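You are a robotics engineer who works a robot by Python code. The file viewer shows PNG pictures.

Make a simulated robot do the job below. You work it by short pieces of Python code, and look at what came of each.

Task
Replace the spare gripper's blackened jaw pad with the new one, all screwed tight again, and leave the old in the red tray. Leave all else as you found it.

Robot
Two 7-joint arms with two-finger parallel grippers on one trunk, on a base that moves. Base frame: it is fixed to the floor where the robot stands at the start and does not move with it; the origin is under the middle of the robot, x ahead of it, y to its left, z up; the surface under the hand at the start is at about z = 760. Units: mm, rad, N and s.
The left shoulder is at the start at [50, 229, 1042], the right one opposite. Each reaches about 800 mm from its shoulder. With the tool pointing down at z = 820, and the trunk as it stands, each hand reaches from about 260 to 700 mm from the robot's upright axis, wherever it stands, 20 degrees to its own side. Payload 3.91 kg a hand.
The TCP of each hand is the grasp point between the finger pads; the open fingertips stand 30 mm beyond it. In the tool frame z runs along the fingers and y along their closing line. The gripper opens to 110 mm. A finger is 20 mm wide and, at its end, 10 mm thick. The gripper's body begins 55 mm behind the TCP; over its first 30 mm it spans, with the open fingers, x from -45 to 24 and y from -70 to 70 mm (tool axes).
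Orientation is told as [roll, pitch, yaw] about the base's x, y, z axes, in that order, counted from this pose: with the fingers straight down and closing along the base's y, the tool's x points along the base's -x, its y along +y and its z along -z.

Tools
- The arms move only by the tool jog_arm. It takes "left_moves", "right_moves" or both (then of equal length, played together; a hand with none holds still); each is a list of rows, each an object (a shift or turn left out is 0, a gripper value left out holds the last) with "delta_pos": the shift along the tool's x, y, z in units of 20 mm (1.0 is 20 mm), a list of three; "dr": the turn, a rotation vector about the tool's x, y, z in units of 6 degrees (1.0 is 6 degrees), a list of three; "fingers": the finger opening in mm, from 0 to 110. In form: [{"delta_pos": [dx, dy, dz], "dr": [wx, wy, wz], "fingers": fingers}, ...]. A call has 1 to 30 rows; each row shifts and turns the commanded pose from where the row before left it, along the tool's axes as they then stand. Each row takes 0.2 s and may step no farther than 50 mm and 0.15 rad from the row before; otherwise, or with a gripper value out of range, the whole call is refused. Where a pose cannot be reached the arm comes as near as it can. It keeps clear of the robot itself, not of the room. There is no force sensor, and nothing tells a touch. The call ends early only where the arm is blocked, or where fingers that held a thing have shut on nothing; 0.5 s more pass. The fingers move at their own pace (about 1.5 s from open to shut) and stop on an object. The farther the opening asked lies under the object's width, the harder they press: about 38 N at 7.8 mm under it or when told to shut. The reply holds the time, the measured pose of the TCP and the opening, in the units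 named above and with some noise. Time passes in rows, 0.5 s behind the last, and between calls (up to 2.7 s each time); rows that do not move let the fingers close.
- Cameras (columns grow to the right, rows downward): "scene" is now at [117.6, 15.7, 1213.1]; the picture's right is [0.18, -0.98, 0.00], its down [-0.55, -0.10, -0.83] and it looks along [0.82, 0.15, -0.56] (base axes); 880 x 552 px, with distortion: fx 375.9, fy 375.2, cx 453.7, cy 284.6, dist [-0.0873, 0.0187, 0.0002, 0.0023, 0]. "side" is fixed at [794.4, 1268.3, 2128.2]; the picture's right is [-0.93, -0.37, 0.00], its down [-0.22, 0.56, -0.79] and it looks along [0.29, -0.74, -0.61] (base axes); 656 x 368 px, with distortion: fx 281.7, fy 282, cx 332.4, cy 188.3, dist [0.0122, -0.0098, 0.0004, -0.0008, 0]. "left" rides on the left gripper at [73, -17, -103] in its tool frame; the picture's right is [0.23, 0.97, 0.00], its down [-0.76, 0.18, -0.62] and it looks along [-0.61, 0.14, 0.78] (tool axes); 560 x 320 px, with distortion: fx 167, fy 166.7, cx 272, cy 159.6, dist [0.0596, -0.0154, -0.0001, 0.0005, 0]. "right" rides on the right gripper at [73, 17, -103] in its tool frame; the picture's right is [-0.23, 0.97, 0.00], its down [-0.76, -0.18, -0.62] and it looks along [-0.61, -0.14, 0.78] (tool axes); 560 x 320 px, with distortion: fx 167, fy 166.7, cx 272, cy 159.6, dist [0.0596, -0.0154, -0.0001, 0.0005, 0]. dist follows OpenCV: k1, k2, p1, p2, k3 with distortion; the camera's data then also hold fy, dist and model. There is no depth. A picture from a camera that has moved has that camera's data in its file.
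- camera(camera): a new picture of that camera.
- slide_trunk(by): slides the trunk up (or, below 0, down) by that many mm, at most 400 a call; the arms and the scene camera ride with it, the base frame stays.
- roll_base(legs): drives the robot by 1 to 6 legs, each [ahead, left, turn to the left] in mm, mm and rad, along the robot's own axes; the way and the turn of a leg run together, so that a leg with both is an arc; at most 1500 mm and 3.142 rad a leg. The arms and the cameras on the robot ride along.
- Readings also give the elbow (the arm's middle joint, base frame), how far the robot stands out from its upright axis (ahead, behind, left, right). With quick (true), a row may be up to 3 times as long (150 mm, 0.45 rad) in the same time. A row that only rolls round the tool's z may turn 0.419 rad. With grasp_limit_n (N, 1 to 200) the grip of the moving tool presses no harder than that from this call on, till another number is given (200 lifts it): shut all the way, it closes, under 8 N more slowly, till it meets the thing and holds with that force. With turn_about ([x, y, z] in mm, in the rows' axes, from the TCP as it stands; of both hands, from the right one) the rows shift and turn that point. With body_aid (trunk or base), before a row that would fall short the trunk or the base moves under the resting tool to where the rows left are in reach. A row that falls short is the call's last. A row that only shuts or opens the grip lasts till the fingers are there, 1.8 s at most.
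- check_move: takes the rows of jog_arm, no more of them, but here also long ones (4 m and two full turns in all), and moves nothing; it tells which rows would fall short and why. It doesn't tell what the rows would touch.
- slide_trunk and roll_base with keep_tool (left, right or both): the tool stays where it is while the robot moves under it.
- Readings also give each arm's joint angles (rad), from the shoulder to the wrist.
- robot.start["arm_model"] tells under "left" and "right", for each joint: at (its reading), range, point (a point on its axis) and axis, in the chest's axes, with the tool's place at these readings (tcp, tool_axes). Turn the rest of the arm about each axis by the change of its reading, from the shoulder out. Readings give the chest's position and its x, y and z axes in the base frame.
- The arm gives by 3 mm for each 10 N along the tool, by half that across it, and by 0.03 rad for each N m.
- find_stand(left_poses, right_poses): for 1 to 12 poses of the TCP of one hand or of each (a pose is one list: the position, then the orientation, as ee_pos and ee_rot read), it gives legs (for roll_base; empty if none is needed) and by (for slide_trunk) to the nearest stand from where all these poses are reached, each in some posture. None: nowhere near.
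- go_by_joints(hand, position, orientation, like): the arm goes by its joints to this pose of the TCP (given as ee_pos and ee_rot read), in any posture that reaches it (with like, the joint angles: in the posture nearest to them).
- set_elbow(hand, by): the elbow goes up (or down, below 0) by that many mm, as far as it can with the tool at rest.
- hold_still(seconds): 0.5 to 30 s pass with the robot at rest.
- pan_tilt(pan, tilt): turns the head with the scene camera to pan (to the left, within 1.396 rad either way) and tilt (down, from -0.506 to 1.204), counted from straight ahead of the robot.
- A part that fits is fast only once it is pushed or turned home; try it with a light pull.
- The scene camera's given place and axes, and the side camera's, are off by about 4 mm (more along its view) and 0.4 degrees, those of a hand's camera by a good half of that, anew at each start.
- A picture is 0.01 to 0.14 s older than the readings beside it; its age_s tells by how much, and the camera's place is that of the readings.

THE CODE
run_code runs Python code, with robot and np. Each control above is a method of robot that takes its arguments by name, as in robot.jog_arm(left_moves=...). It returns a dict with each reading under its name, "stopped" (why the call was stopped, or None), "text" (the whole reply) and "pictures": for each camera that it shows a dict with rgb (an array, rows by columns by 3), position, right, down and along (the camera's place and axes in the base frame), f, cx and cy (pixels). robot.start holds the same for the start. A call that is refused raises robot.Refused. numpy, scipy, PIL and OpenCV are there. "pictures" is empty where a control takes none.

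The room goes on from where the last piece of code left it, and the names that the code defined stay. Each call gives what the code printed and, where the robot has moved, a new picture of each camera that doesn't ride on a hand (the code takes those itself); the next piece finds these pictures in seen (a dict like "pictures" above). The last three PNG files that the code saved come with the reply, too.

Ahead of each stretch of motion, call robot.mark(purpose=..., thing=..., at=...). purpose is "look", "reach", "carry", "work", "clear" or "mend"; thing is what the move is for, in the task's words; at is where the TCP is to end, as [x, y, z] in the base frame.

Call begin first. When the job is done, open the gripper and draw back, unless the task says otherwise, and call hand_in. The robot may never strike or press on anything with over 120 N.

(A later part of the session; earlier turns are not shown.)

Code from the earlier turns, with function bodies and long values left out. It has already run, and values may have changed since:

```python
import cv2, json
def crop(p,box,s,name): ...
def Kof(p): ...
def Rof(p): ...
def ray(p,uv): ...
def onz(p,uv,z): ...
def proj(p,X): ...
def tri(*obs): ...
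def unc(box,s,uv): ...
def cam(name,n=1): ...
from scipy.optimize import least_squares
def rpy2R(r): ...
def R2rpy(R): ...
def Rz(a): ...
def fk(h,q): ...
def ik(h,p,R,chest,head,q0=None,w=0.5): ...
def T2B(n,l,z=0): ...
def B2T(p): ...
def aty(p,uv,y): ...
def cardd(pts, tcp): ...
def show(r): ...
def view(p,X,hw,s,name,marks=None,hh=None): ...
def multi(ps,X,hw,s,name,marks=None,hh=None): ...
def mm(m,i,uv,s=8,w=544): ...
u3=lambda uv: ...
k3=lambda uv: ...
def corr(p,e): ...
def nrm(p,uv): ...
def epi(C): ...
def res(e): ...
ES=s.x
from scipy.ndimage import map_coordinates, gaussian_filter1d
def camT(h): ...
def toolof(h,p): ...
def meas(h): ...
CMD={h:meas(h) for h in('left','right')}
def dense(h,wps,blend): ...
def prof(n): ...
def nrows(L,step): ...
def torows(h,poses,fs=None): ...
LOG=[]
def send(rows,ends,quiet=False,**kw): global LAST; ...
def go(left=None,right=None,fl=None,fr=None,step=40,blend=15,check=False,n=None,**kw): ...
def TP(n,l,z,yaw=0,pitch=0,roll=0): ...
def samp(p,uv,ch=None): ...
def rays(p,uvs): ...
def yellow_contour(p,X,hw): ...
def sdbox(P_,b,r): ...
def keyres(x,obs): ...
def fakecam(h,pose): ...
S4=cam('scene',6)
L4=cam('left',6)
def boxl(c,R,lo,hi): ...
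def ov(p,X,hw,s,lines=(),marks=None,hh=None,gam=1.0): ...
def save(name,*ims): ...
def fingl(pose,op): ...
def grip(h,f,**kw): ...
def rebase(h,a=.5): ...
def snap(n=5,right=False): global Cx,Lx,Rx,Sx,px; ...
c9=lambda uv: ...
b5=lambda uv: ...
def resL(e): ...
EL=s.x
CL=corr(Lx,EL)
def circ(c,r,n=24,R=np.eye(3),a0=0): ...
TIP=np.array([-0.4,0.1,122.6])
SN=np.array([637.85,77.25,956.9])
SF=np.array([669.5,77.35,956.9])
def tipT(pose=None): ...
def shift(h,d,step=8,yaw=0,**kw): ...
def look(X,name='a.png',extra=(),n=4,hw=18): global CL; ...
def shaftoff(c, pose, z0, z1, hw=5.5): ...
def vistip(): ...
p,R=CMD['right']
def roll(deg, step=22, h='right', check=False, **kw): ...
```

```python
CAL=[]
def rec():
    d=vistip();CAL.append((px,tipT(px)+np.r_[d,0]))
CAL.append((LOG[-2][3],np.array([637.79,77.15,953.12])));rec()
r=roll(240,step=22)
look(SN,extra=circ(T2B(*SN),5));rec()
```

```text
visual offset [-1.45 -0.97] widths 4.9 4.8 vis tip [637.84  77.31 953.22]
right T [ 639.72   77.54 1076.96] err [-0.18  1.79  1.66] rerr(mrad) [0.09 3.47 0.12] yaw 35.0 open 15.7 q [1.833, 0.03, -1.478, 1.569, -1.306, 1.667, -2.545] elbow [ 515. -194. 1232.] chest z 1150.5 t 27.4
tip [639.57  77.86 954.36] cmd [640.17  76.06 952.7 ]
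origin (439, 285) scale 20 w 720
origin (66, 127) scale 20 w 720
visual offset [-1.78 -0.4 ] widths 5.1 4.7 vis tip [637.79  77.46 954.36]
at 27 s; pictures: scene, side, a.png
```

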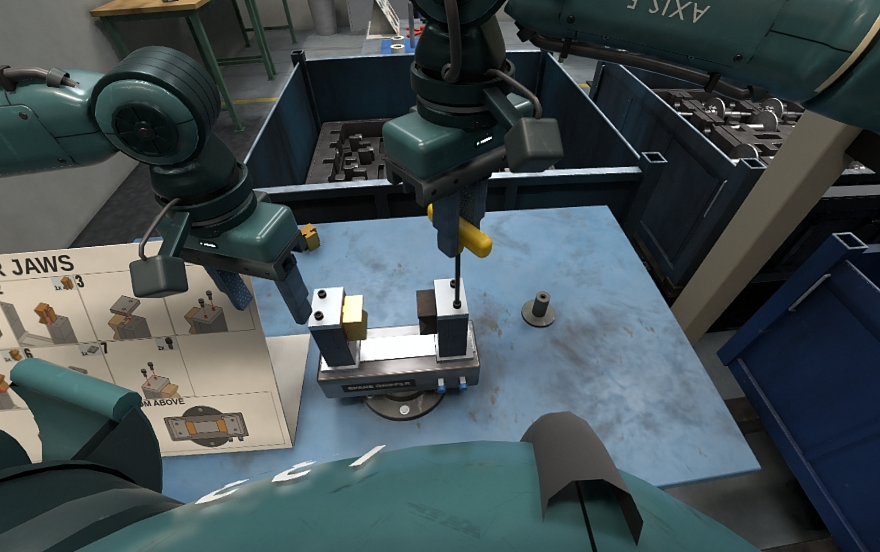

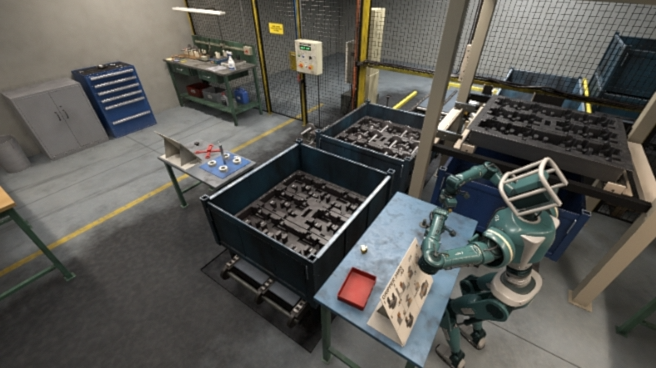

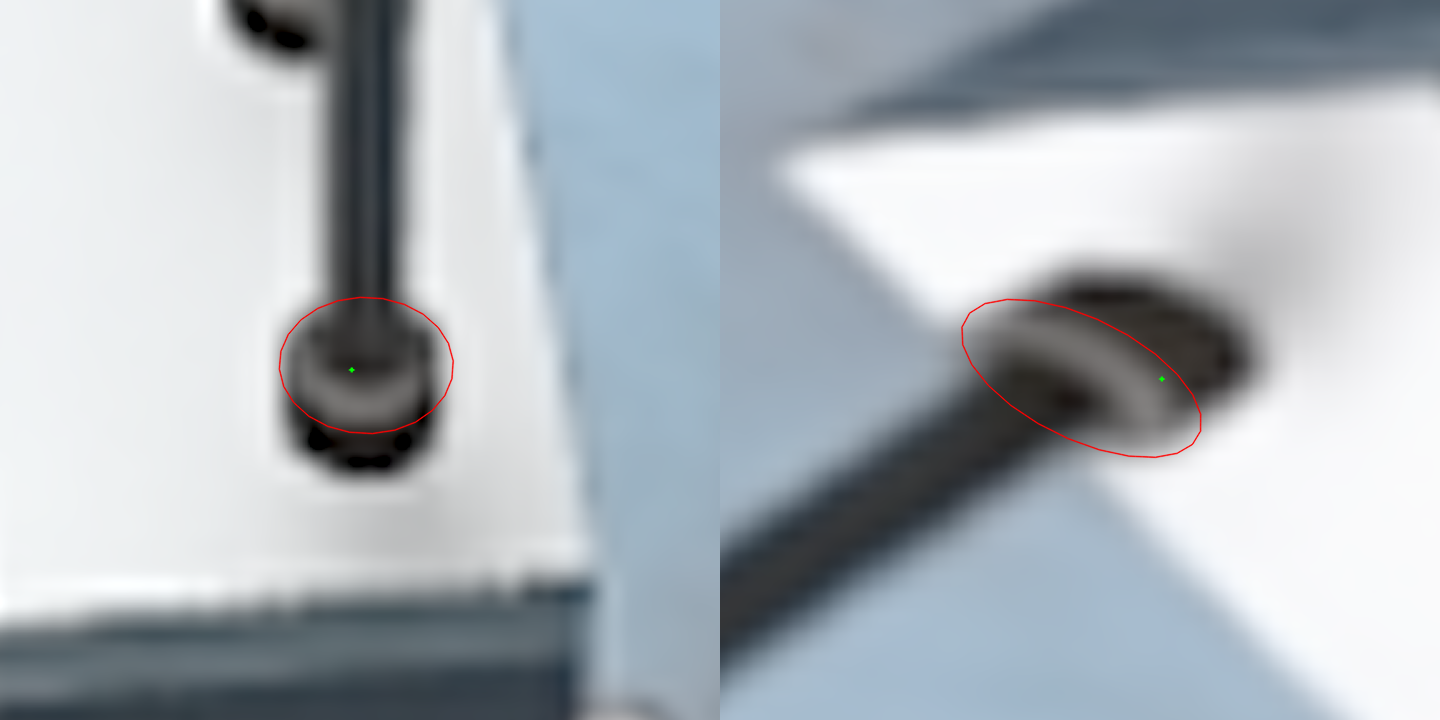

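```python
CL4=corr(L4,EL);CS4=corr(S4,ES)
def lock(p,ref,boxes):
    # the picture p with the camera data of ref, shifted so that fixed parts coincide
    m=np.zeros(p['rgb'].shape[:2],bool)
    for x0,y0,x1,y1 in boxes: m[y0:y1,x0:x1]=1
    def hp(i):
        g=np.log(i['rgbf'].mean(2)+20);return cv2.GaussianBlur(g,(0,0),1)-cv2.GaussianBlur(g,(0,0),3)
    a,b=hp(ref),hp(p);ys,xs=np.nonzero(m)
    s=least_squares(lambda d:map_coordinates(b,[ys+d[1],xs+d[0]],order=3,prefilter=False)*d[2]-a[ys,xs],[0.01,0.01,1],diff_step=None,loss='soft_l1',f_scale=.03,x_scale=1,jac='3-point') if False else None
    d=np.zeros(2);gy,gx=np.gradient(a);J=np.c_[gx[ys,xs],gy[ys,xs]]
    for i in range(12):
        v=map_coordinates(b,[ys+d[1],xs+d[0]],order=1);k=(v@a[ys,xs])/(v@v);d-=np.linalg.lstsq(J,k*v-a[ys,xs],rcond=None)[0]
    q=dict(ref);q['rgb']=p['rgb'];q['rgbf']=p['rgbf'];q['cx']=ref['cx']+d[0];q['cy']=ref['cy']+d[1];return q
LB=[(68,100,170,137),(112,137,165,160)];SB=[(405,316,485,398),(300,330,405,400)]
def ringz(c,S):
    g=c['rgbf'].mean(2);B=T2B(S[0],S[1],0);u=c['position']-B;a0=np.arctan2(u[1],u[0]);zs=np.arange(945,975,.05)
    I=np.mean([samp(c,proj(c,np.c_[0*zs+B[0]+4*np.cos(a0+da),0*zs+B[1]+4*np.sin(a0+da),zs]),g) for da in np.linspace(-.7,.7,9)],0)
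    I=gaussian_filter1d(I,5);sc=I[45:-45]-np.maximum(I[:-90],I[90:]);return zs[45+np.argmax(sc)]
def look(X,name='a.png',extra=(),n=3,hw=18):
    global CL,Cx
    snap(n);CL=lock(Lx,CL4,LB);Cx=lock(Sx,CS4,SB);t=px[0]+px[1]@TIP
    print('tip',B2T(t),'cmd',tipT(CMD['right']),'rise N %.2f F %.2f'%(ringz(CL,SN)-RZ0[0],ringz(CL,SF)-RZ0[1]))
    s=360//hw
    if name: save(name,ov(Cx,T2B(*X),hw,s,extra,[t],gam=.6),ov(CL,T2B(*X),hw,s,extra,[t],gam=.6))
RZ0=(ringz(CL4,SN),ringz(CL4,SF));print(RZ0)
look(SN,None)
def seq(items,h='right',**kw):
    # items: (shift in table frame, anticlockwise roll in degrees) per row
    p,R=CMD[h];poses=[]
    for d,a in items:
        p=p+T2B(*d);R=R@Rz(-np.radians(a));poses.append((p,R))
    return send({h:torows(h,poses)},{h:poses[-1]},**kw)
def rr(deg,step=23): 
    n=nrows(abs(deg),step);return [((0,0,0),x) for x in np.diff(np.r_[0,prof(n)])*deg]
r=seq([((0,0,3),-4),((0,0,5),-1),((0,0,1.5),0)]+rr(-300))
look(SN);rec()
```

```text
(np.float64(957.5999999999885), np.float64(957.6499999999885))
tip [639.57  77.86 954.36] cmd [640.17  76.06 952.7 ] rise N 0.80 F -0.10
right T [ 639.18   77.64 1085.9 ] err [-0.72  1.89  1.1 ] rerr(mrad) [-0.31 -1.39 -3.27] yaw 89.8 open 15.7 q [2.48, -0.133, -2.154, 1.562, -0.525, 1.134, 2.367] elbow [ 433. -113. 1387.] chest z 1151.9 t 31.5
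tip [639.26  78.   963.3 ] cmd [639.8   76.15 962.2 ] rise N 0.80 F 0.00
origin (439, 285) scale 20 w 720
origin (66, 127) scale 20 w 720
visual offset [-0.93 -0.79] widths 4.8 4.7 vis tip [638.33  77.21 963.3 ]
at 31 s; pictures: scene, side, a.png
```

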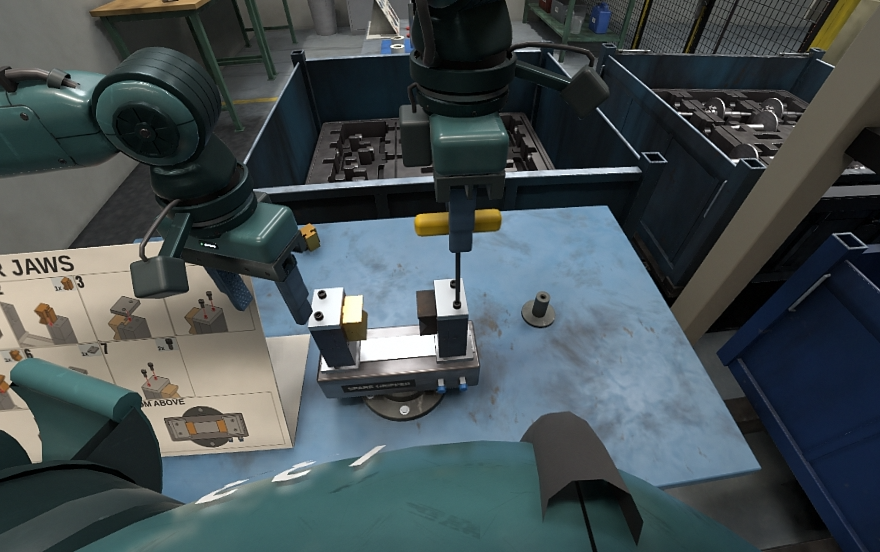

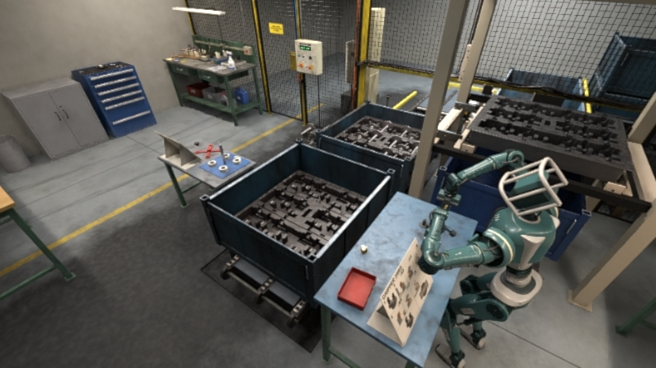

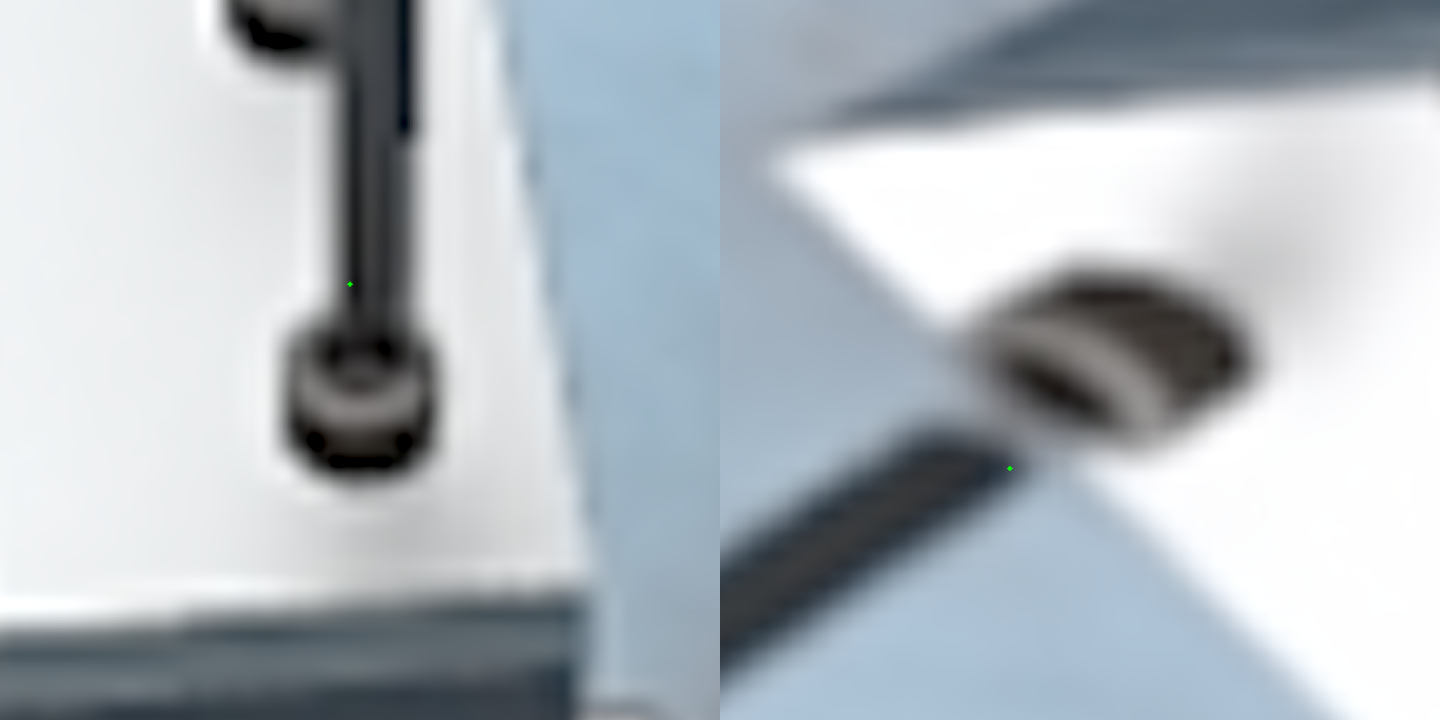

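```python
def seat(S,rise,press=.6,gain=.8):
    d=vistip();t=tipT(px)+np.r_[d,0];e=(S-t)[:2]*gain;e=np.clip(e,-2.5,2.5)
    dz=(953.2+rise-press)-tipT(CMD['right'])[2]
    seq([((e[0],e[1],dz*.3),0),((0,0,dz*.3),0),((0,0,dz*.25),0),((0,0,dz*.15),0)],quiet=True)
    z=tipT()[2];print('seated: depth left %.2f'%(z-953.2-rise));return z-953.2-rise
g=seat(SN,.83)
if g<1.5:
    r=seq(rr(305));look(SN);vistip()
else: look(SN);vistip()
```

```text
visual offset [-0.93 -0.79] widths 4.8 4.7 vis tip [638.33  77.21 963.3 ]
seated: depth left 3.74
tip [639.36  78.7  957.77] cmd [639.42  76.18 953.43] rise N 0.60 F -0.15
origin (439, 285) scale 20 w 720
origin (66, 128) scale 20 w 720
visual offset [-1.18 -2.22] widths 4.7 4.5 vis tip [638.18  76.48 957.77]
at 32 s; pictures: scene, side, a.png
```

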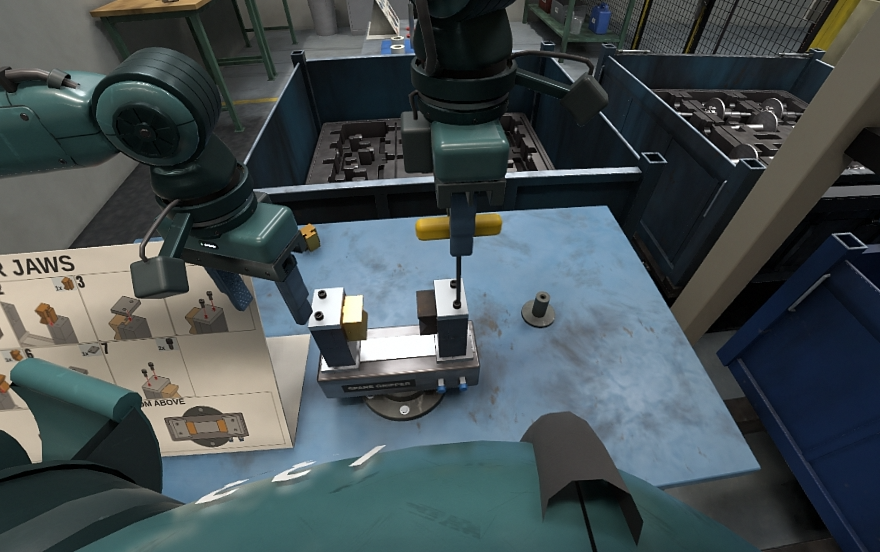

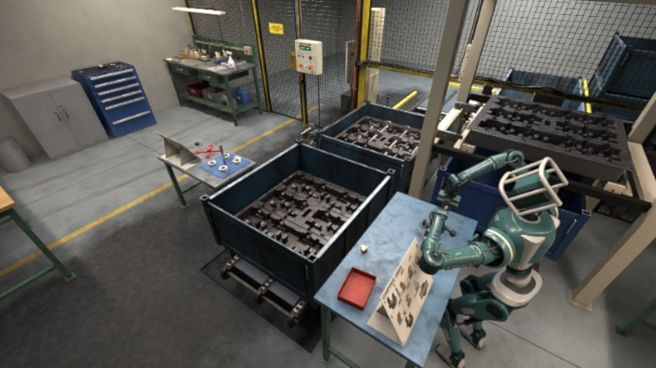

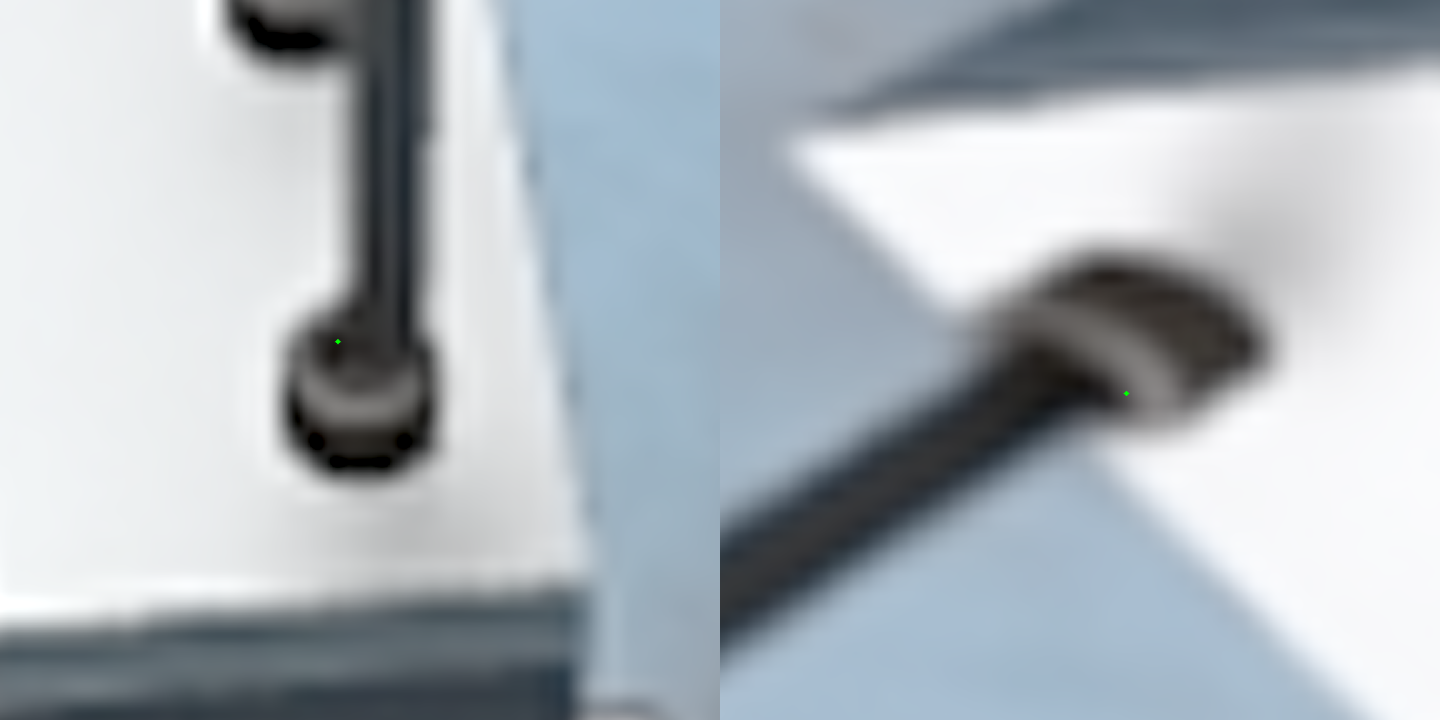

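```python
def lineoff(c,pose,zs,hw=5.5):
    offs=[];g=c['rgbf'].mean(2)
    for z in zs:
        X=pose[0]+pose[1]@(TIP-[0,0,z]);v=X-c['position'];u=np.cross(v,pose[1][:,2]);u/=np.linalg.norm(u)
        t=np.linspace(-10,10,201);I=samp(c,proj(c,X+t[:,None]*u),g);k=55+np.argmin(gaussian_filter1d(I,12)[55:146]);lo=np.median(I[k-12:k+12])
        hl,hr=I[k-48:k-38].mean(),I[k+38:k+48].mean()
        a=k
        while a>0 and I[a]<(lo+hl)/2:a-=1
        b=k
        while b<200 and I[b]<(lo+hr)/2:b+=1
        if min(hl,hr)>lo+45 and 3.6<t[b]-t[a]<5.8: offs.append((z,(t[a]+t[b])/2,t[b]-t[a]))
    return np.array(offs),B2T(u)[:2]
def vistip(verbose=False):
    A,ua=lineoff(Cx,px,np.arange(3,70,1.));B,ub=lineoff(CL,px,np.arange(3,18,1.))
    if verbose: print(A.T,B.T)
    f=least_squares(lambda k:k[0]+k[1]*A[:,0]-A[:,1],[0,0],loss='cauchy',f_scale=.2).x
    d=np.linalg.solve([ua,ub],[f[0],np.median(B[:,1])]);print('visual offset',d,'slope %.3f'%f[1],len(A),len(B),'vis tip',tipT(px)+np.r_[d,0]);return d
def headoff(c,S,rise):
    g=c['rgbf'].mean(2);out=[]
    for z in(-4,-3,-2):
        X=T2B(S[0],S[1],S[2]+rise+z);u=np.cross(X-c['position'],[0,0,-1.]);u/=np.linalg.norm(u);t=np.linspace(-7,7,281);I=samp(c,proj(c,X+t[:,None]*u),g)
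        k=np.nonzero(I<140)[0];out.append(((t[k[0]]+t[k[-1]])/2,t[k[-1]]-t[k[0]]))
    return np.mean(out,0),B2T(u)[:2]
for S_ in(SN,SF):
    (a,wa),ua=headoff(CS4,S_,0);(b,wb),ub=headoff(CL4,S_,-1);print(np.linalg.solve([ua,ub],[a,b]),wa,wb)
vistip(True)
r=seq([((0,0,3.5),0),((0,.3,2),0),((-.1,.6,.5),0)])
look(SN);vistip(True)
```

```text
[-0.16  0.1 ] 9.300000000000002 9.283333333333333
[-0.06 -0.02] 9.716666666666669 9.549999999999999
[[ 3.    4.    5.    6.    7.    8.    9.   10.   11.   12.   13.   14.   15.   16.   17.   18.   19.   20.   21.   22.   23.   24.   38.   39.
  40.   41.   42.   43.   44.   45.   46.   47.   48.   49.   50.   51.   52.   53.   54.   55.   56.   57.   58.   59.   60.   61.   62.   63.
  64.   65.   66.   67.   68.   69.  ]
 [-2.25 -2.5  -2.65 -2.8  -2.8  -2.85 -2.8  -2.8  -2.8  -2.8  -2.8  -2.8  -2.7  -2.7  -2.7  -2.75 -2.85 -2.85 -2.8  -2.8  -2.85 -3.   -2.6  -2.55
  -2.55 -2.55 -2.6  -2.6  -2.55 -2.55 -2.6  -2.65 -2.65 -2.6  -2.6  -2.6  -2.6  -2.6  -2.5  -2.5  -2.5  -2.5  -2.5  -2.45 -2.45 -2.45 -2.45 -2.45
  -2.45 -2.4  -2.35 -2.35 -2.35 -2.35]
 [ 5.7   5.2   4.9   4.8   4.8   4.9   4.8   4.8   4.8   4.8   4.8   4.8   4.8   4.8   4.8   4.9   5.1   5.1   5.    5.    4.9   4.6   4.8   4.7
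   4.7   4.7   4.8   4.8   4.9   4.9   5.    5.1   5.1   5.    5.    5.    5.    5.    5.    5.    5.    5.    5.    4.9   4.9   4.9   4.9   4.9
   4.9   4.8   4.9   4.9   4.9   4.9 ]] [[ 3.    4.    5.    6.    7.    8.    9.   10.   11.   12.   13.   14.   15.   16.   17.  ]
 [-1.95 -1.95 -2.   -2.05 -2.   -2.   -2.05 -2.   -2.   -2.   -2.   -2.   -2.   -2.   -2.  ]
 [ 5.3   4.9   4.6   4.5   4.6   4.6   4.7   4.6   4.6   4.6   4.6   4.6   4.6   4.6   4.8 ]]
visual offset [-1.08 -2.76] slope 0.007 54 15 vis tip [638.28  75.95 957.77]
right T [ 639.09   76.84 1081.54] err [-0.33  0.16 -0.49] rerr(mrad) [-0.28 -3.53 -0.67] yaw 90.0 open 15.7 q [2.478, -0.134, -2.155, 1.567, -0.529, 1.129, 2.368] elbow [ 437. -116. 1385.] chest z 1150.6 t 33.2
tip [639.43  77.21 958.94] cmd [639.32  77.08 959.43] rise N 0.70 F 0.00
origin (439, 285) scale 20 w 720
origin (66, 127) scale 20 w 720
[[ 3.    4.    5.    6.    7.    8.    9.   10.   11.   12.   13.   14.   15.   16.   17.   18.   19.   20.   21.   22.   23.   36.   37.   38.
  39.   40.   41.   42.   43.   44.   45.   46.   47.   48.   49.   50.   51.   52.   53.   54.   55.   56.   57.   58.   59.   60.   61.   62.
  63.   64.   65.   66.   67.   68.   69.  ]
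 [-0.45 -0.5  -0.55 -0.55 -0.55 -0.55 -0.55 -0.55 -0.55 -0.5  -0.4  -0.4  -0.4  -0.4  -0.4  -0.4  -0.35 -0.35 -0.35 -0.35 -0.4  -0.25 -0.05 -0.05
  -0.1  -0.1  -0.1  -0.15 -0.15 -0.2  -0.2  -0.2  -0.2  -0.15 -0.1  -0.1  -0.1  -0.1  -0.1  -0.05 -0.05 -0.05 -0.05 -0.05  0.05  0.1   0.1   0.1
   0.1   0.1   0.15  0.15  0.2   0.15  0.15]
 [ 4.9   4.8   4.9   4.9   4.9   4.9   4.9   4.9   4.9   5.    5.    5.    5.    5.    5.    5.    4.9   4.9   4.9   4.9   4.8   4.7   4.9   4.9
   4.8   4.8   4.8   4.9   4.9   5.    5.    5.    5.    5.1   5.    5.    5.    5.    5.    4.9   4.9   4.9   4.9   4.9   4.9   5.    5.    5.
   5.    5.    4.9   4.9   5.    4.9   4.9 ]] [[ 3.    4.    5.    6.    7.    8.    9.   10.   11.   12.   13.   14.   15.   16.   17.  ]
 [-1.3  -1.35 -1.35 -1.35 -1.35 -1.4  -1.4  -1.35 -1.3  -1.3  -1.35 -1.3  -1.3  -1.25 -1.25]
 [ 4.8   4.7   4.9   4.9   4.9   4.8   4.8   4.7   4.6   4.8   4.7   4.6   4.8   4.7   4.7 ]]
visual offset [-1.28 -0.43] slope 0.011 55 15 vis tip [638.14  76.78 958.94]
at 33 s; pictures: scene, side, a.png
```

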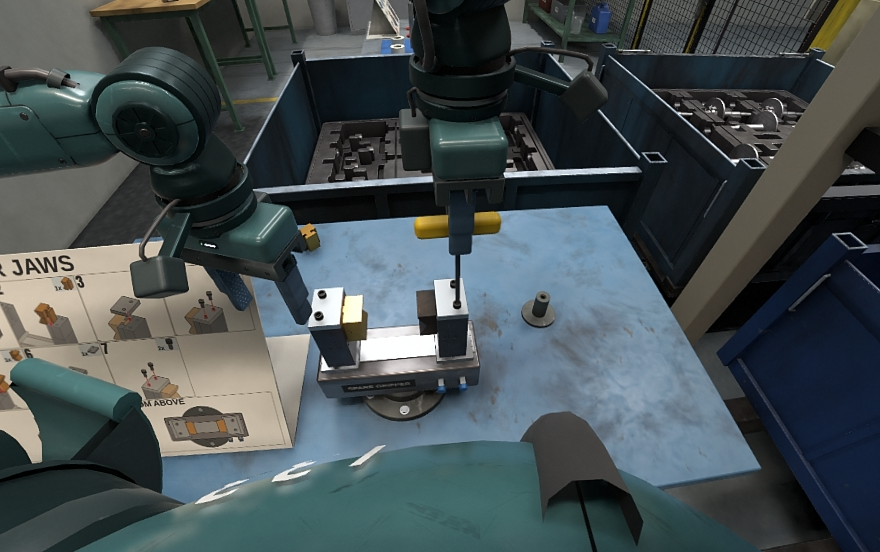

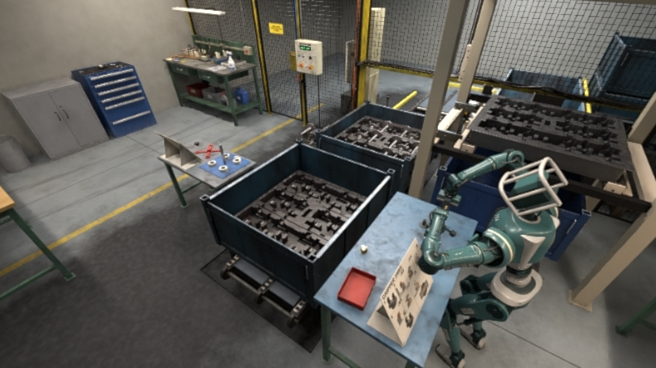

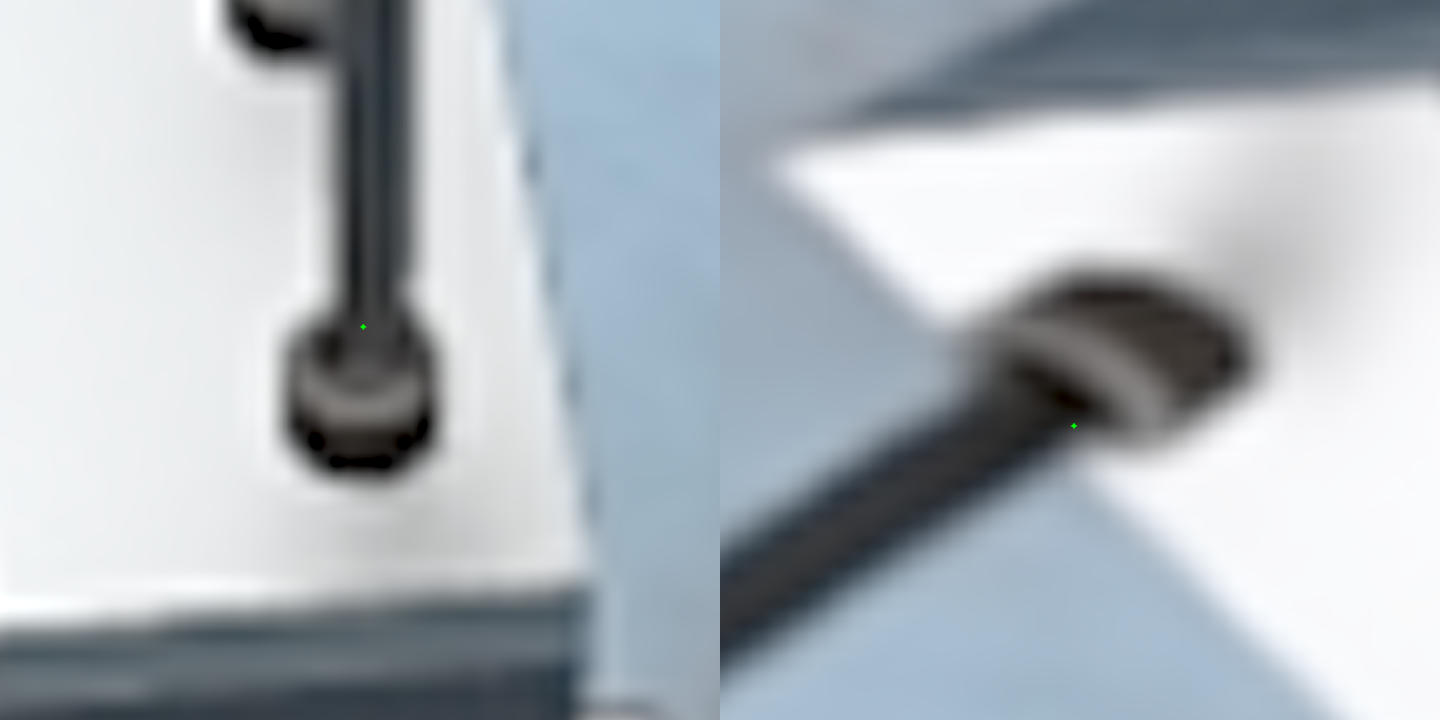

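```python
SN=np.array([637.7,77.35,956.9]);SF=np.array([669.45,77.35,956.9])
r=seq([((-.4,.55,0),0),((0,0,-2),0),((0,0,-2.5),0),((0,0,-1.5),0)])
g=tipT()[2]-953.2-.83;print(g)
look(SN);vistip()
if g<1.8:
    r=seq([((0,0,a/360),a) for _,a in rr(305)]);look(SN);vistip()
```

```text
right T [ 640.29   78.58 1076.82] err [1.26 1.34 0.79] rerr(mrad) [-1.18 -0.54  1.43] yaw 90.1 open 15.7 q [2.47, -0.141, -2.159, 1.571, -0.532, 1.121, 2.37] elbow [ 437. -113. 1383.] chest z 1150.7 t 34.4
0.19246065697454473
tip [640.25  78.83 954.22] cmd [638.92  77.63 953.43] rise N 0.90 F 0.00
origin (439, 285) scale 20 w 720
origin (66, 127) scale 20 w 720
visual offset [-2.65 -1.33] slope 0.010 52 12 vis tip [637.61  77.5  954.22]
right T [ 637.56   78.25 1077.38] err [-1.46  1.02  0.5 ] rerr(mrad) [ 0.18 -3.9   0.18] yaw 35.0 open 15.7 q [1.841, 0.03, -1.482, 1.578, -1.304, 1.66, -2.536] elbow [ 513. -195. 1238.] chest z 1150.5 t 37.8
tip [638.31  78.58 954.78] cmd [639.29  77.54 954.28] rise N 1.80 F 0.00
origin (439, 285) scale 20 w 720
origin (66, 127) scale 20 w 720
visual offset [-0.64 -1.14] slope 0.006 51 11 vis tip [637.67  77.44 954.78]
at 38 s; pictures: scene, side, a.png
```

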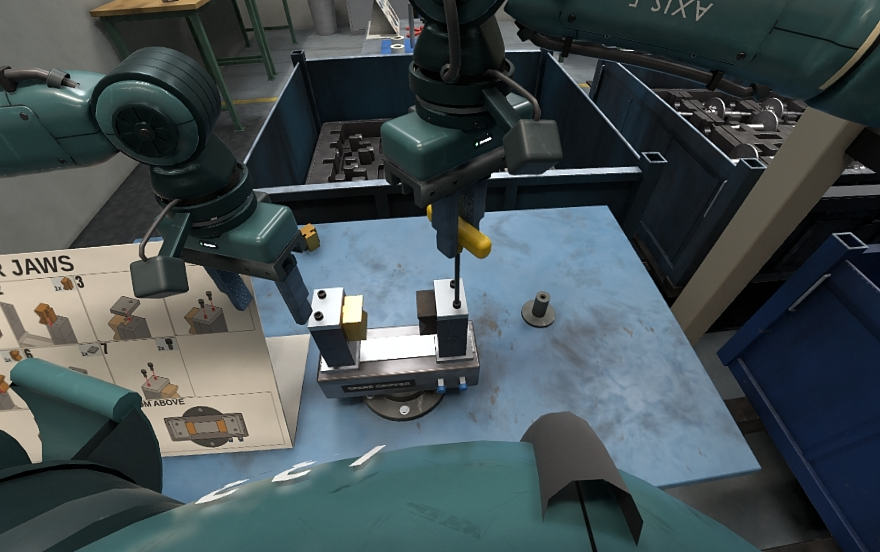

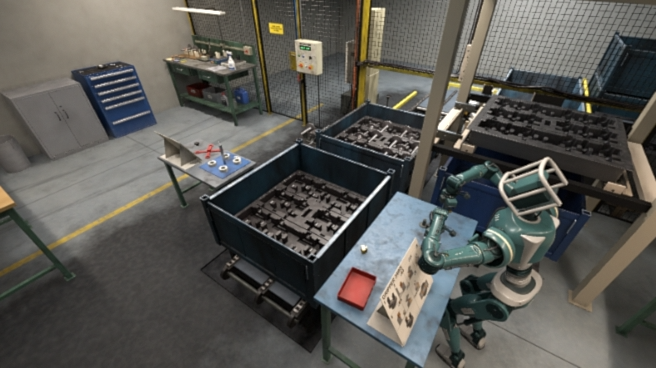

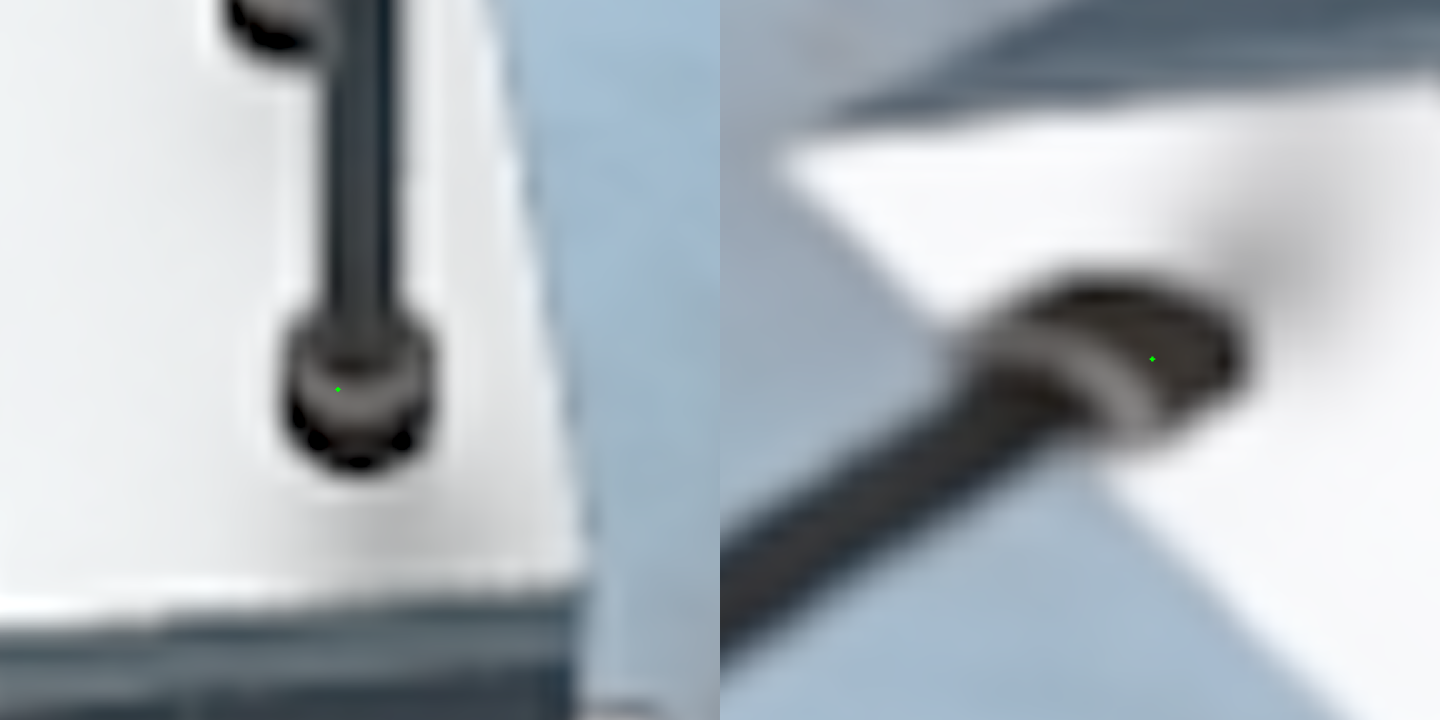

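```python
RISE={'N':1.67,'F':0.0};SS={'N':SN,'F':SF}
def visrise(k): return ringz(CL,SS[k])-RZ0[k=='F']
def seat(k,press=.7,gain=.9):
    d=vistip();t=tipT(px)+np.r_[d,0];e=(SS[k]-t)[:2]*gain
    if np.linalg.norm(e)>3: raise RuntimeError('tip far off %s'%e)
    dz=(953.2+RISE[k]-press)-tipT(CMD['right'])[2]
    seq([((e[0],e[1],dz*.15),0),((0,0,dz*.3),0),((0,0,dz*.35),0),((0,0,dz*.2),0)],quiet=True)
    g=tipT()[2]-953.2-RISE[k];print('seated: depth left %.2f'%g,'corr',e);return g
def windback(sg=1,deg=300):
    seq([((0,0,3),-4*sg),((0,0,4),-1*sg),((0,0,1),0)]+rr(-deg*sg),quiet=True)
def turn(k,deg=305,step=23):
    r=seq([((0,0,a/360),a) for _,a in rr(deg,step)]);look(SS[k]+[0,0,RISE[k]]);return r
def stroke(k):
    windback();look(SS[k]+[0,0,RISE[k]])
    if abs(visrise(k)-RISE[k])>.5: print('screw changed');return False
    if seat(k)>2: look(SS[k]+[0,0,RISE[k]]);vistip();return False
    turn(k);v=visrise(k)
    if v<RISE[k]+.5: print('rise stopped',v);return False
    RISE[k]+=.833;return True
for i in range(3):
    if not stroke('N'): break
print(RISE)
```

```text
tip [639.35  77.8  962.53] cmd [638.92  77.63 962.28] rise N 1.75 F -0.05
origin (439, 284) scale 20 w 720
origin (64, 128) scale 20 w 720
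visual offset [-1.44 -0.02] slope 0.006 54 15 vis tip [637.91  77.77 962.53]
seated: depth left 0.75 corr [-0.19 -0.38]
right T [ 639.7    78.12 1078.59] err [0.86 1.27 0.97] rerr(mrad) [-1.53  3.92 -6.28] yaw 34.6 open 15.7 q [1.838, 0.026, -1.477, 1.567, -1.302, 1.67, -2.536] elbow [ 514. -195. 1235.] chest z 1150.4 t 46.2
tip [639.49  78.25 955.98] cmd [639.1   77.16 955.02] rise N 2.65 F -0.05
origin (439, 284) scale 20 w 720
origin (64, 128) scale 20 w 720
tip [638.98  77.62 964.68] cmd [638.73  77.25 963.02] rise N 2.55 F 0.00
origin (439, 284) scale 20 w 720
origin (63, 129) scale 20 w 720
visual offset [-2.08  0.25] slope 0.006 55 15 vis tip [636.9   77.87 964.68]
seated: depth left 2.15 corr [ 0.72 -0.47]
tip [638.24  77.95 957.85] cmd [639.45  76.79 955.  ] rise N 2.65 F 0.05
origin (439, 284) scale 20 w 720
origin (63, 128) scale 20 w 720
visual offset [-0.67 -0.36] slope 0.007 52 14 vis tip [637.58  77.59 957.85]
{'N': 2.503, 'F': 0.0}
at 51 s; pictures: scene, side, a.png
```

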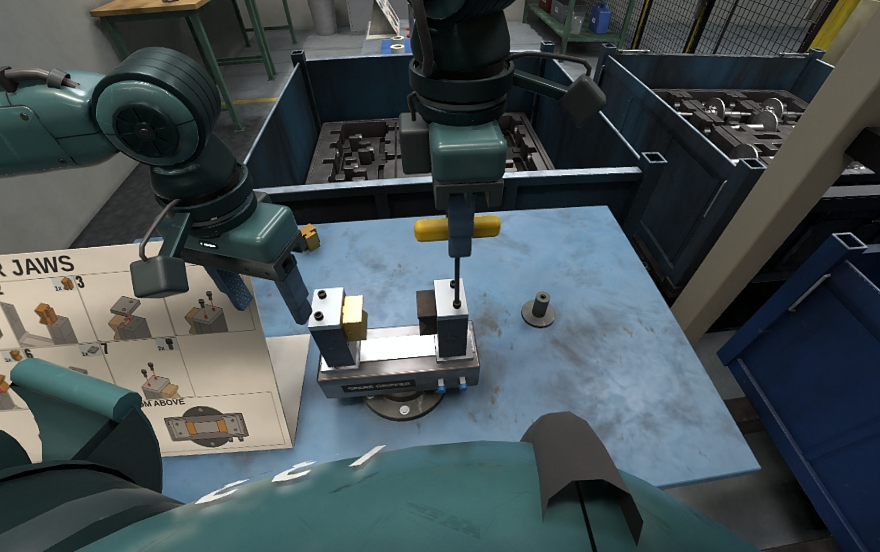

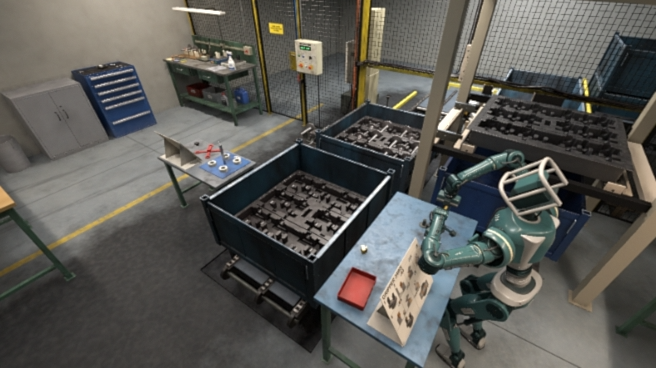

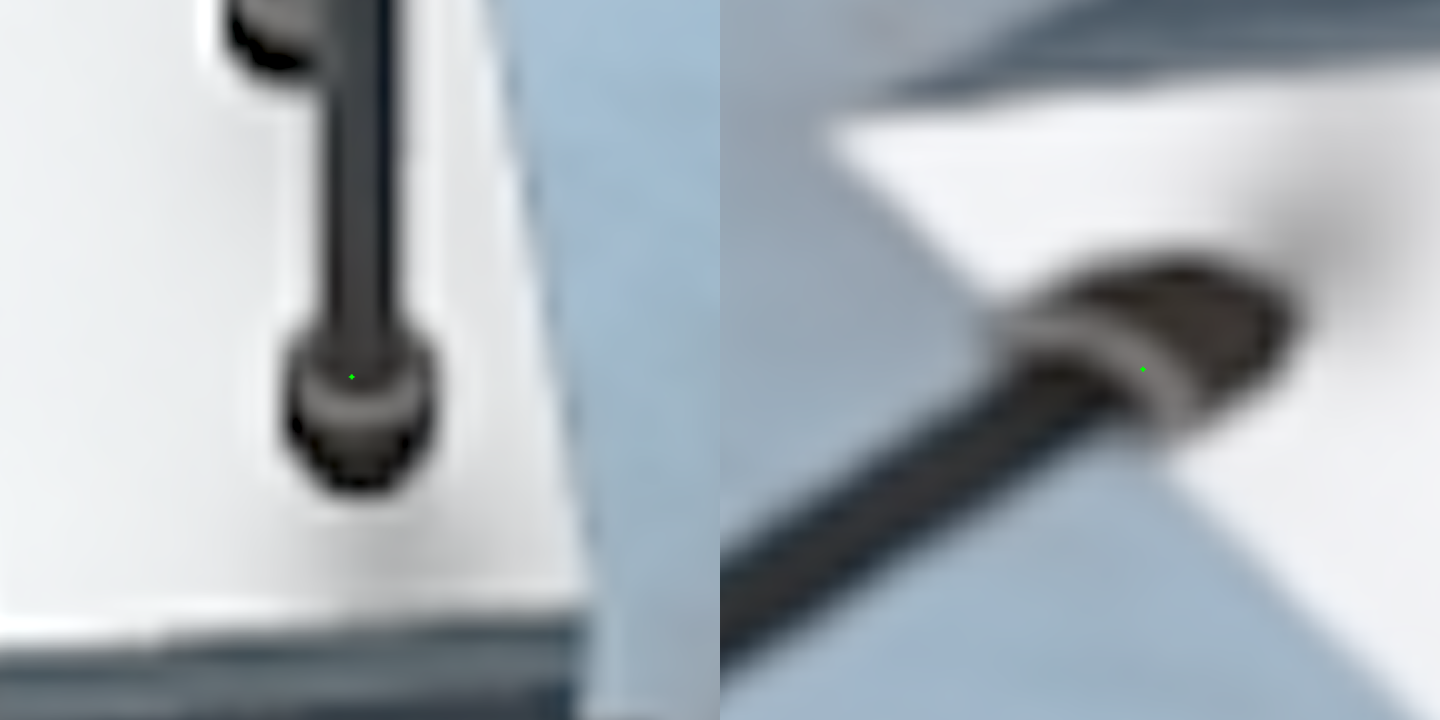

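```python
def handlez(nrm_):
    X=px[0]+px[1]@[0,0,9.5];c=proj(Cx,X)[0].round().astype(int);im=Cx['rgbf'][c[1]-25:c[1]+25,c[0]-55:c[0]+55]
    w=np.clip((im[...,0]-im[...,2]+5)/40,0,1);ys,xs=np.mgrid[c[1]-25:c[1]+25,c[0]-55:c[0]+55]
    cs=[np.array([(w*m*xs).sum(),(w*m*ys).sum()])/(w*m).sum() for m in(xs<c[0]-22,xs>c[0]+22)]
    o,d=ray(Cx,np.mean(cs,0));o,d=B2T(o),B2T(d);return (o+d*(nrm_-o[0])/d[0])[2]-113.1
print('handle based tip z',handlez(637.6),'expected seated',953.2+RISE['N'])
turn('N');v=visrise('N');print(v)
if v>RISE['N']+.5:
    RISE['N']+=.833
    windback();look(SN+[0,0,RISE['N']]);d=vistip();print('handle based tip z',handlez(tipT(px)[0]+d[0]))
```

```text
handle based tip z 957.5042611494288 expected seated 955.7030000000001
right T [ 639.53   77.75 1079.82] err [-0.02  1.36  1.37] rerr(mrad) [ 1.05  0.11 -7.73] yaw 34.6 open 15.7 q [1.847, 0.028, -1.484, 1.567, -1.293, 1.662, -2.538] elbow [ 516. -195. 1237.] chest z 1150.8 t 54.6
tip [639.79  78.18 957.22] cmd [639.82  76.7  955.85] rise N 3.50 F 0.00
origin (439, 284) scale 20 w 720
origin (63, 128) scale 20 w 720
3.4999999999968168
tip [639.21  78.6  966.22] cmd [639.45  76.79 963.85] rise N 9.35 F 0.05
origin (439, 284) scale 20 w 720
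origin (63, 129) scale 20 w 720
visual offset [-0.77 -2.03] slope 0.014 54 15 vis tip [638.43  76.56 966.22]
handle based tip z 966.313415255073
at 59 s; pictures: scene, side, a.png
```

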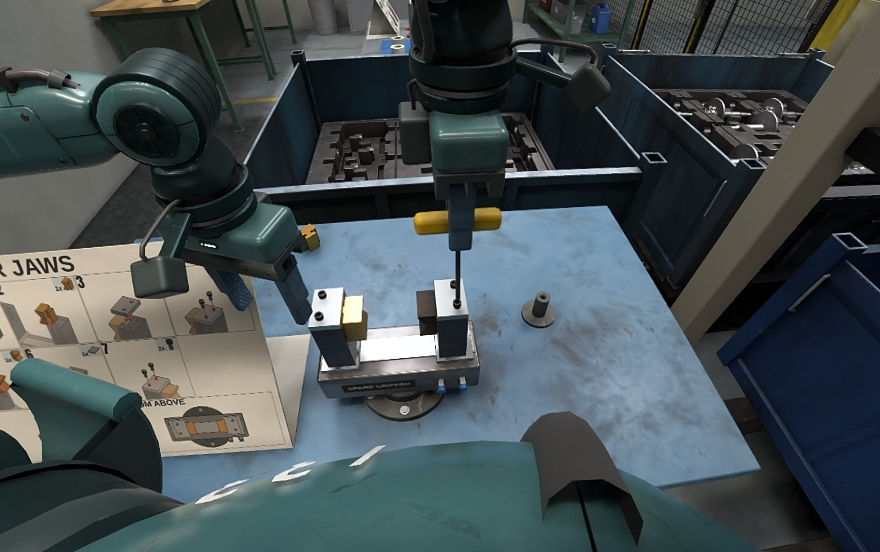

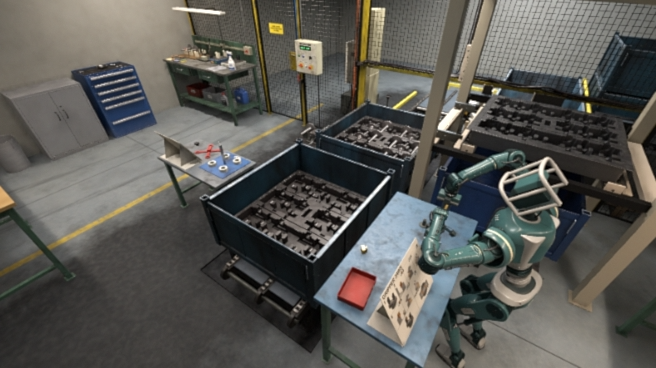

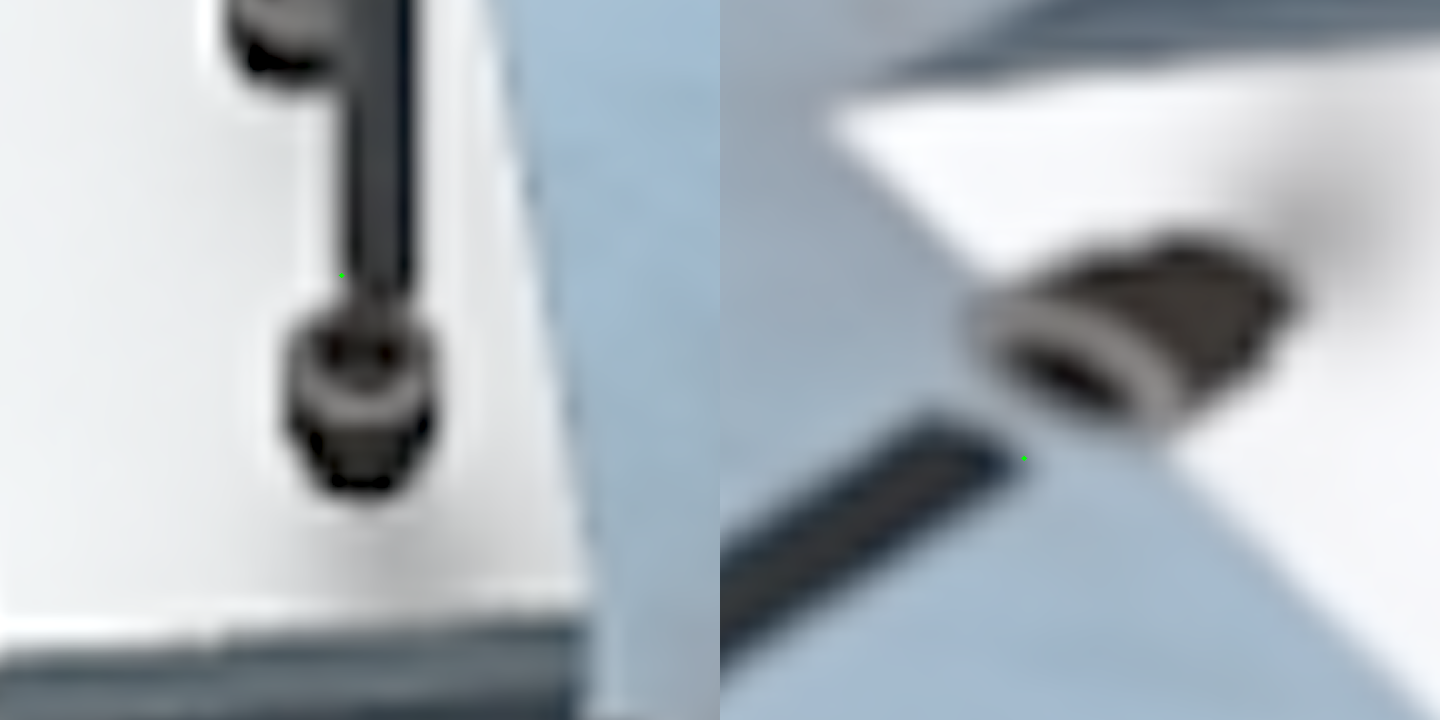

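```python
def ringz(c,S):
    g=c['rgbf'].mean(2);B=T2B(S[0],S[1],0);u=c['position']-B;a0=np.arctan2(u[1],u[0]);zs=np.arange(945,985,.05)
    I=np.mean([samp(c,proj(c,np.c_[0*zs+B[0]+4*np.cos(a0+da),0*zs+B[1]+4*np.sin(a0+da),zs]),g) for da in np.linspace(-.7,.7,9)],0)
    I=gaussian_filter1d(I,5);sc=I[45:-45]-np.maximum(I[:-90],I[90:]);z=zs[45:-45]
    sc[abs(z-957.6-RISE['N' if S[0]<655 else 'F'])>2.8]=-999;return z[np.argmax(sc)]
def vt():
    d=vistip();t=tipT(px)+np.r_[d,0];t[2]=handlez(t[0]);return t
def seat(k,press=.4,gain=.8):
    t=vt();e=(SS[k]-t)[:2]*gain
    if np.linalg.norm(e)>3: raise RuntimeError('tip far off %s'%e)
    dz=(953.0+RISE[k]-press)-t[2]
    seq([((e[0],e[1],dz*.1),0),((0,0,dz*.3),0),((0,0,dz*.35),0),((0,0,dz*.25),0)],quiet=True)
    look(SS[k]+[0,0,RISE[k]]);t2=vt();g=t2[2]-953.0-RISE[k];print('SEATED: depth left %.2f'%g,'from',t,'to',t2);return g
def windback(sg=1,deg=300):
    seq([((0,0,3),-4*sg),((0,0,3.5),-1*sg),((0,0,1),0)]+rr(-deg*sg),quiet=True)
import io,contextlib
_ov=ov
def look(X,name='a.png',extra=(),n=3,hw=18):
    global CL,Cx
    snap(n);CL=lock(Lx,CL4,LB);Cx=lock(Sx,CS4,SB);t=px[0]+px[1]@TIP
    print('tip',B2T(t),'cmd',tipT(CMD['right']),'rise N %.2f F %.2f'%(ringz(CL,SN)-RZ0[0],ringz(CL,SF)-RZ0[1]))
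    s=360//hw
    with contextlib.redirect_stdout(io.StringIO()):
        if name: save(name,ov(Cx,T2B(*X),hw,s,extra,[t],gam=.6),ov(CL,T2B(*X),hw,s,extra,[t],gam=.6))
def half(k):
    if seat(k)>2.2: return False
    turn(k);v=visrise(k)
    if v<RISE[k]+.55: print('rise stopped',v);return False
    RISE[k]=.5*(RISE[k]+.84)+.5*v;return True
def stroke(k):
    windback();look(SS[k]+[0,0,RISE[k]])
    if abs(visrise(k)-RISE[k])>.5: print('screw changed');return False
    return half(k)
RISE['N']=3.45
if half('N'):
    stroke('N')
print(RISE)
```

```text
visual offset [-0.77 -2.03] slope 0.014 54 15 vis tip [638.43  76.56 966.22]
tip [639.01  78.87 956.36] cmd [638.86  77.42 953.59] rise N 3.40 F -0.05
visual offset [-1.37 -1.33] slope 0.018 52 14 vis tip [637.64  77.54 956.36]
SEATED: depth left 0.36 from [638.43  76.56 966.31] to [637.64  77.54 956.81]
right T [ 638.73   78.34 1079.4 ] err [-0.23  1.32  2.37] rerr(mrad) [-0.41 -4.49 -1.08] yaw 34.9 open 15.7 q [1.854, 0.028, -1.489, 1.573, -1.292, 1.656, -2.541] elbow [ 514. -192. 1239.] chest z 1151.3 t 63.0
tip [639.56  78.6  956.8 ] cmd [639.23  77.33 954.43] rise N 4.10 F -0.05
tip [637.16  77.85 964.02] cmd [638.86  77.42 961.93] rise N 4.15 F 0.00
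visual offset [0.18 0.08] slope 0.007 56 15 vis tip [637.34  77.93 964.02]
tip [638.58  79.29 958.41] cmd [639.15  76.95 953.47] rise N 4.05 F -0.05
visual offset [-0.88 -1.74] slope 0.004 52 14 vis tip [637.7   77.55 958.41]
SEATED: depth left 1.08 from [637.34  77.93 965.26] to [637.7   77.55 958.27]
right T [ 638.65   78.19 1080.54] err [-0.6   1.64  3.62] rerr(mrad) [ 1.51  2.97 -0.81] yaw 35.0 open 15.7 q [1.847, 0.03, -1.485, 1.569, -1.292, 1.66, -2.545] elbow [ 517. -194. 1239.] chest z 1151.5 t 71.3
tip [638.56  78.69 957.94] cmd [639.52  76.86 954.32] rise N 3.95 F -0.05
rise stopped 3.9499999999964075
{'N': np.float64(4.194999999998135), 'F': 0.0}
at 71 s; pictures: scene, side, a.png
```

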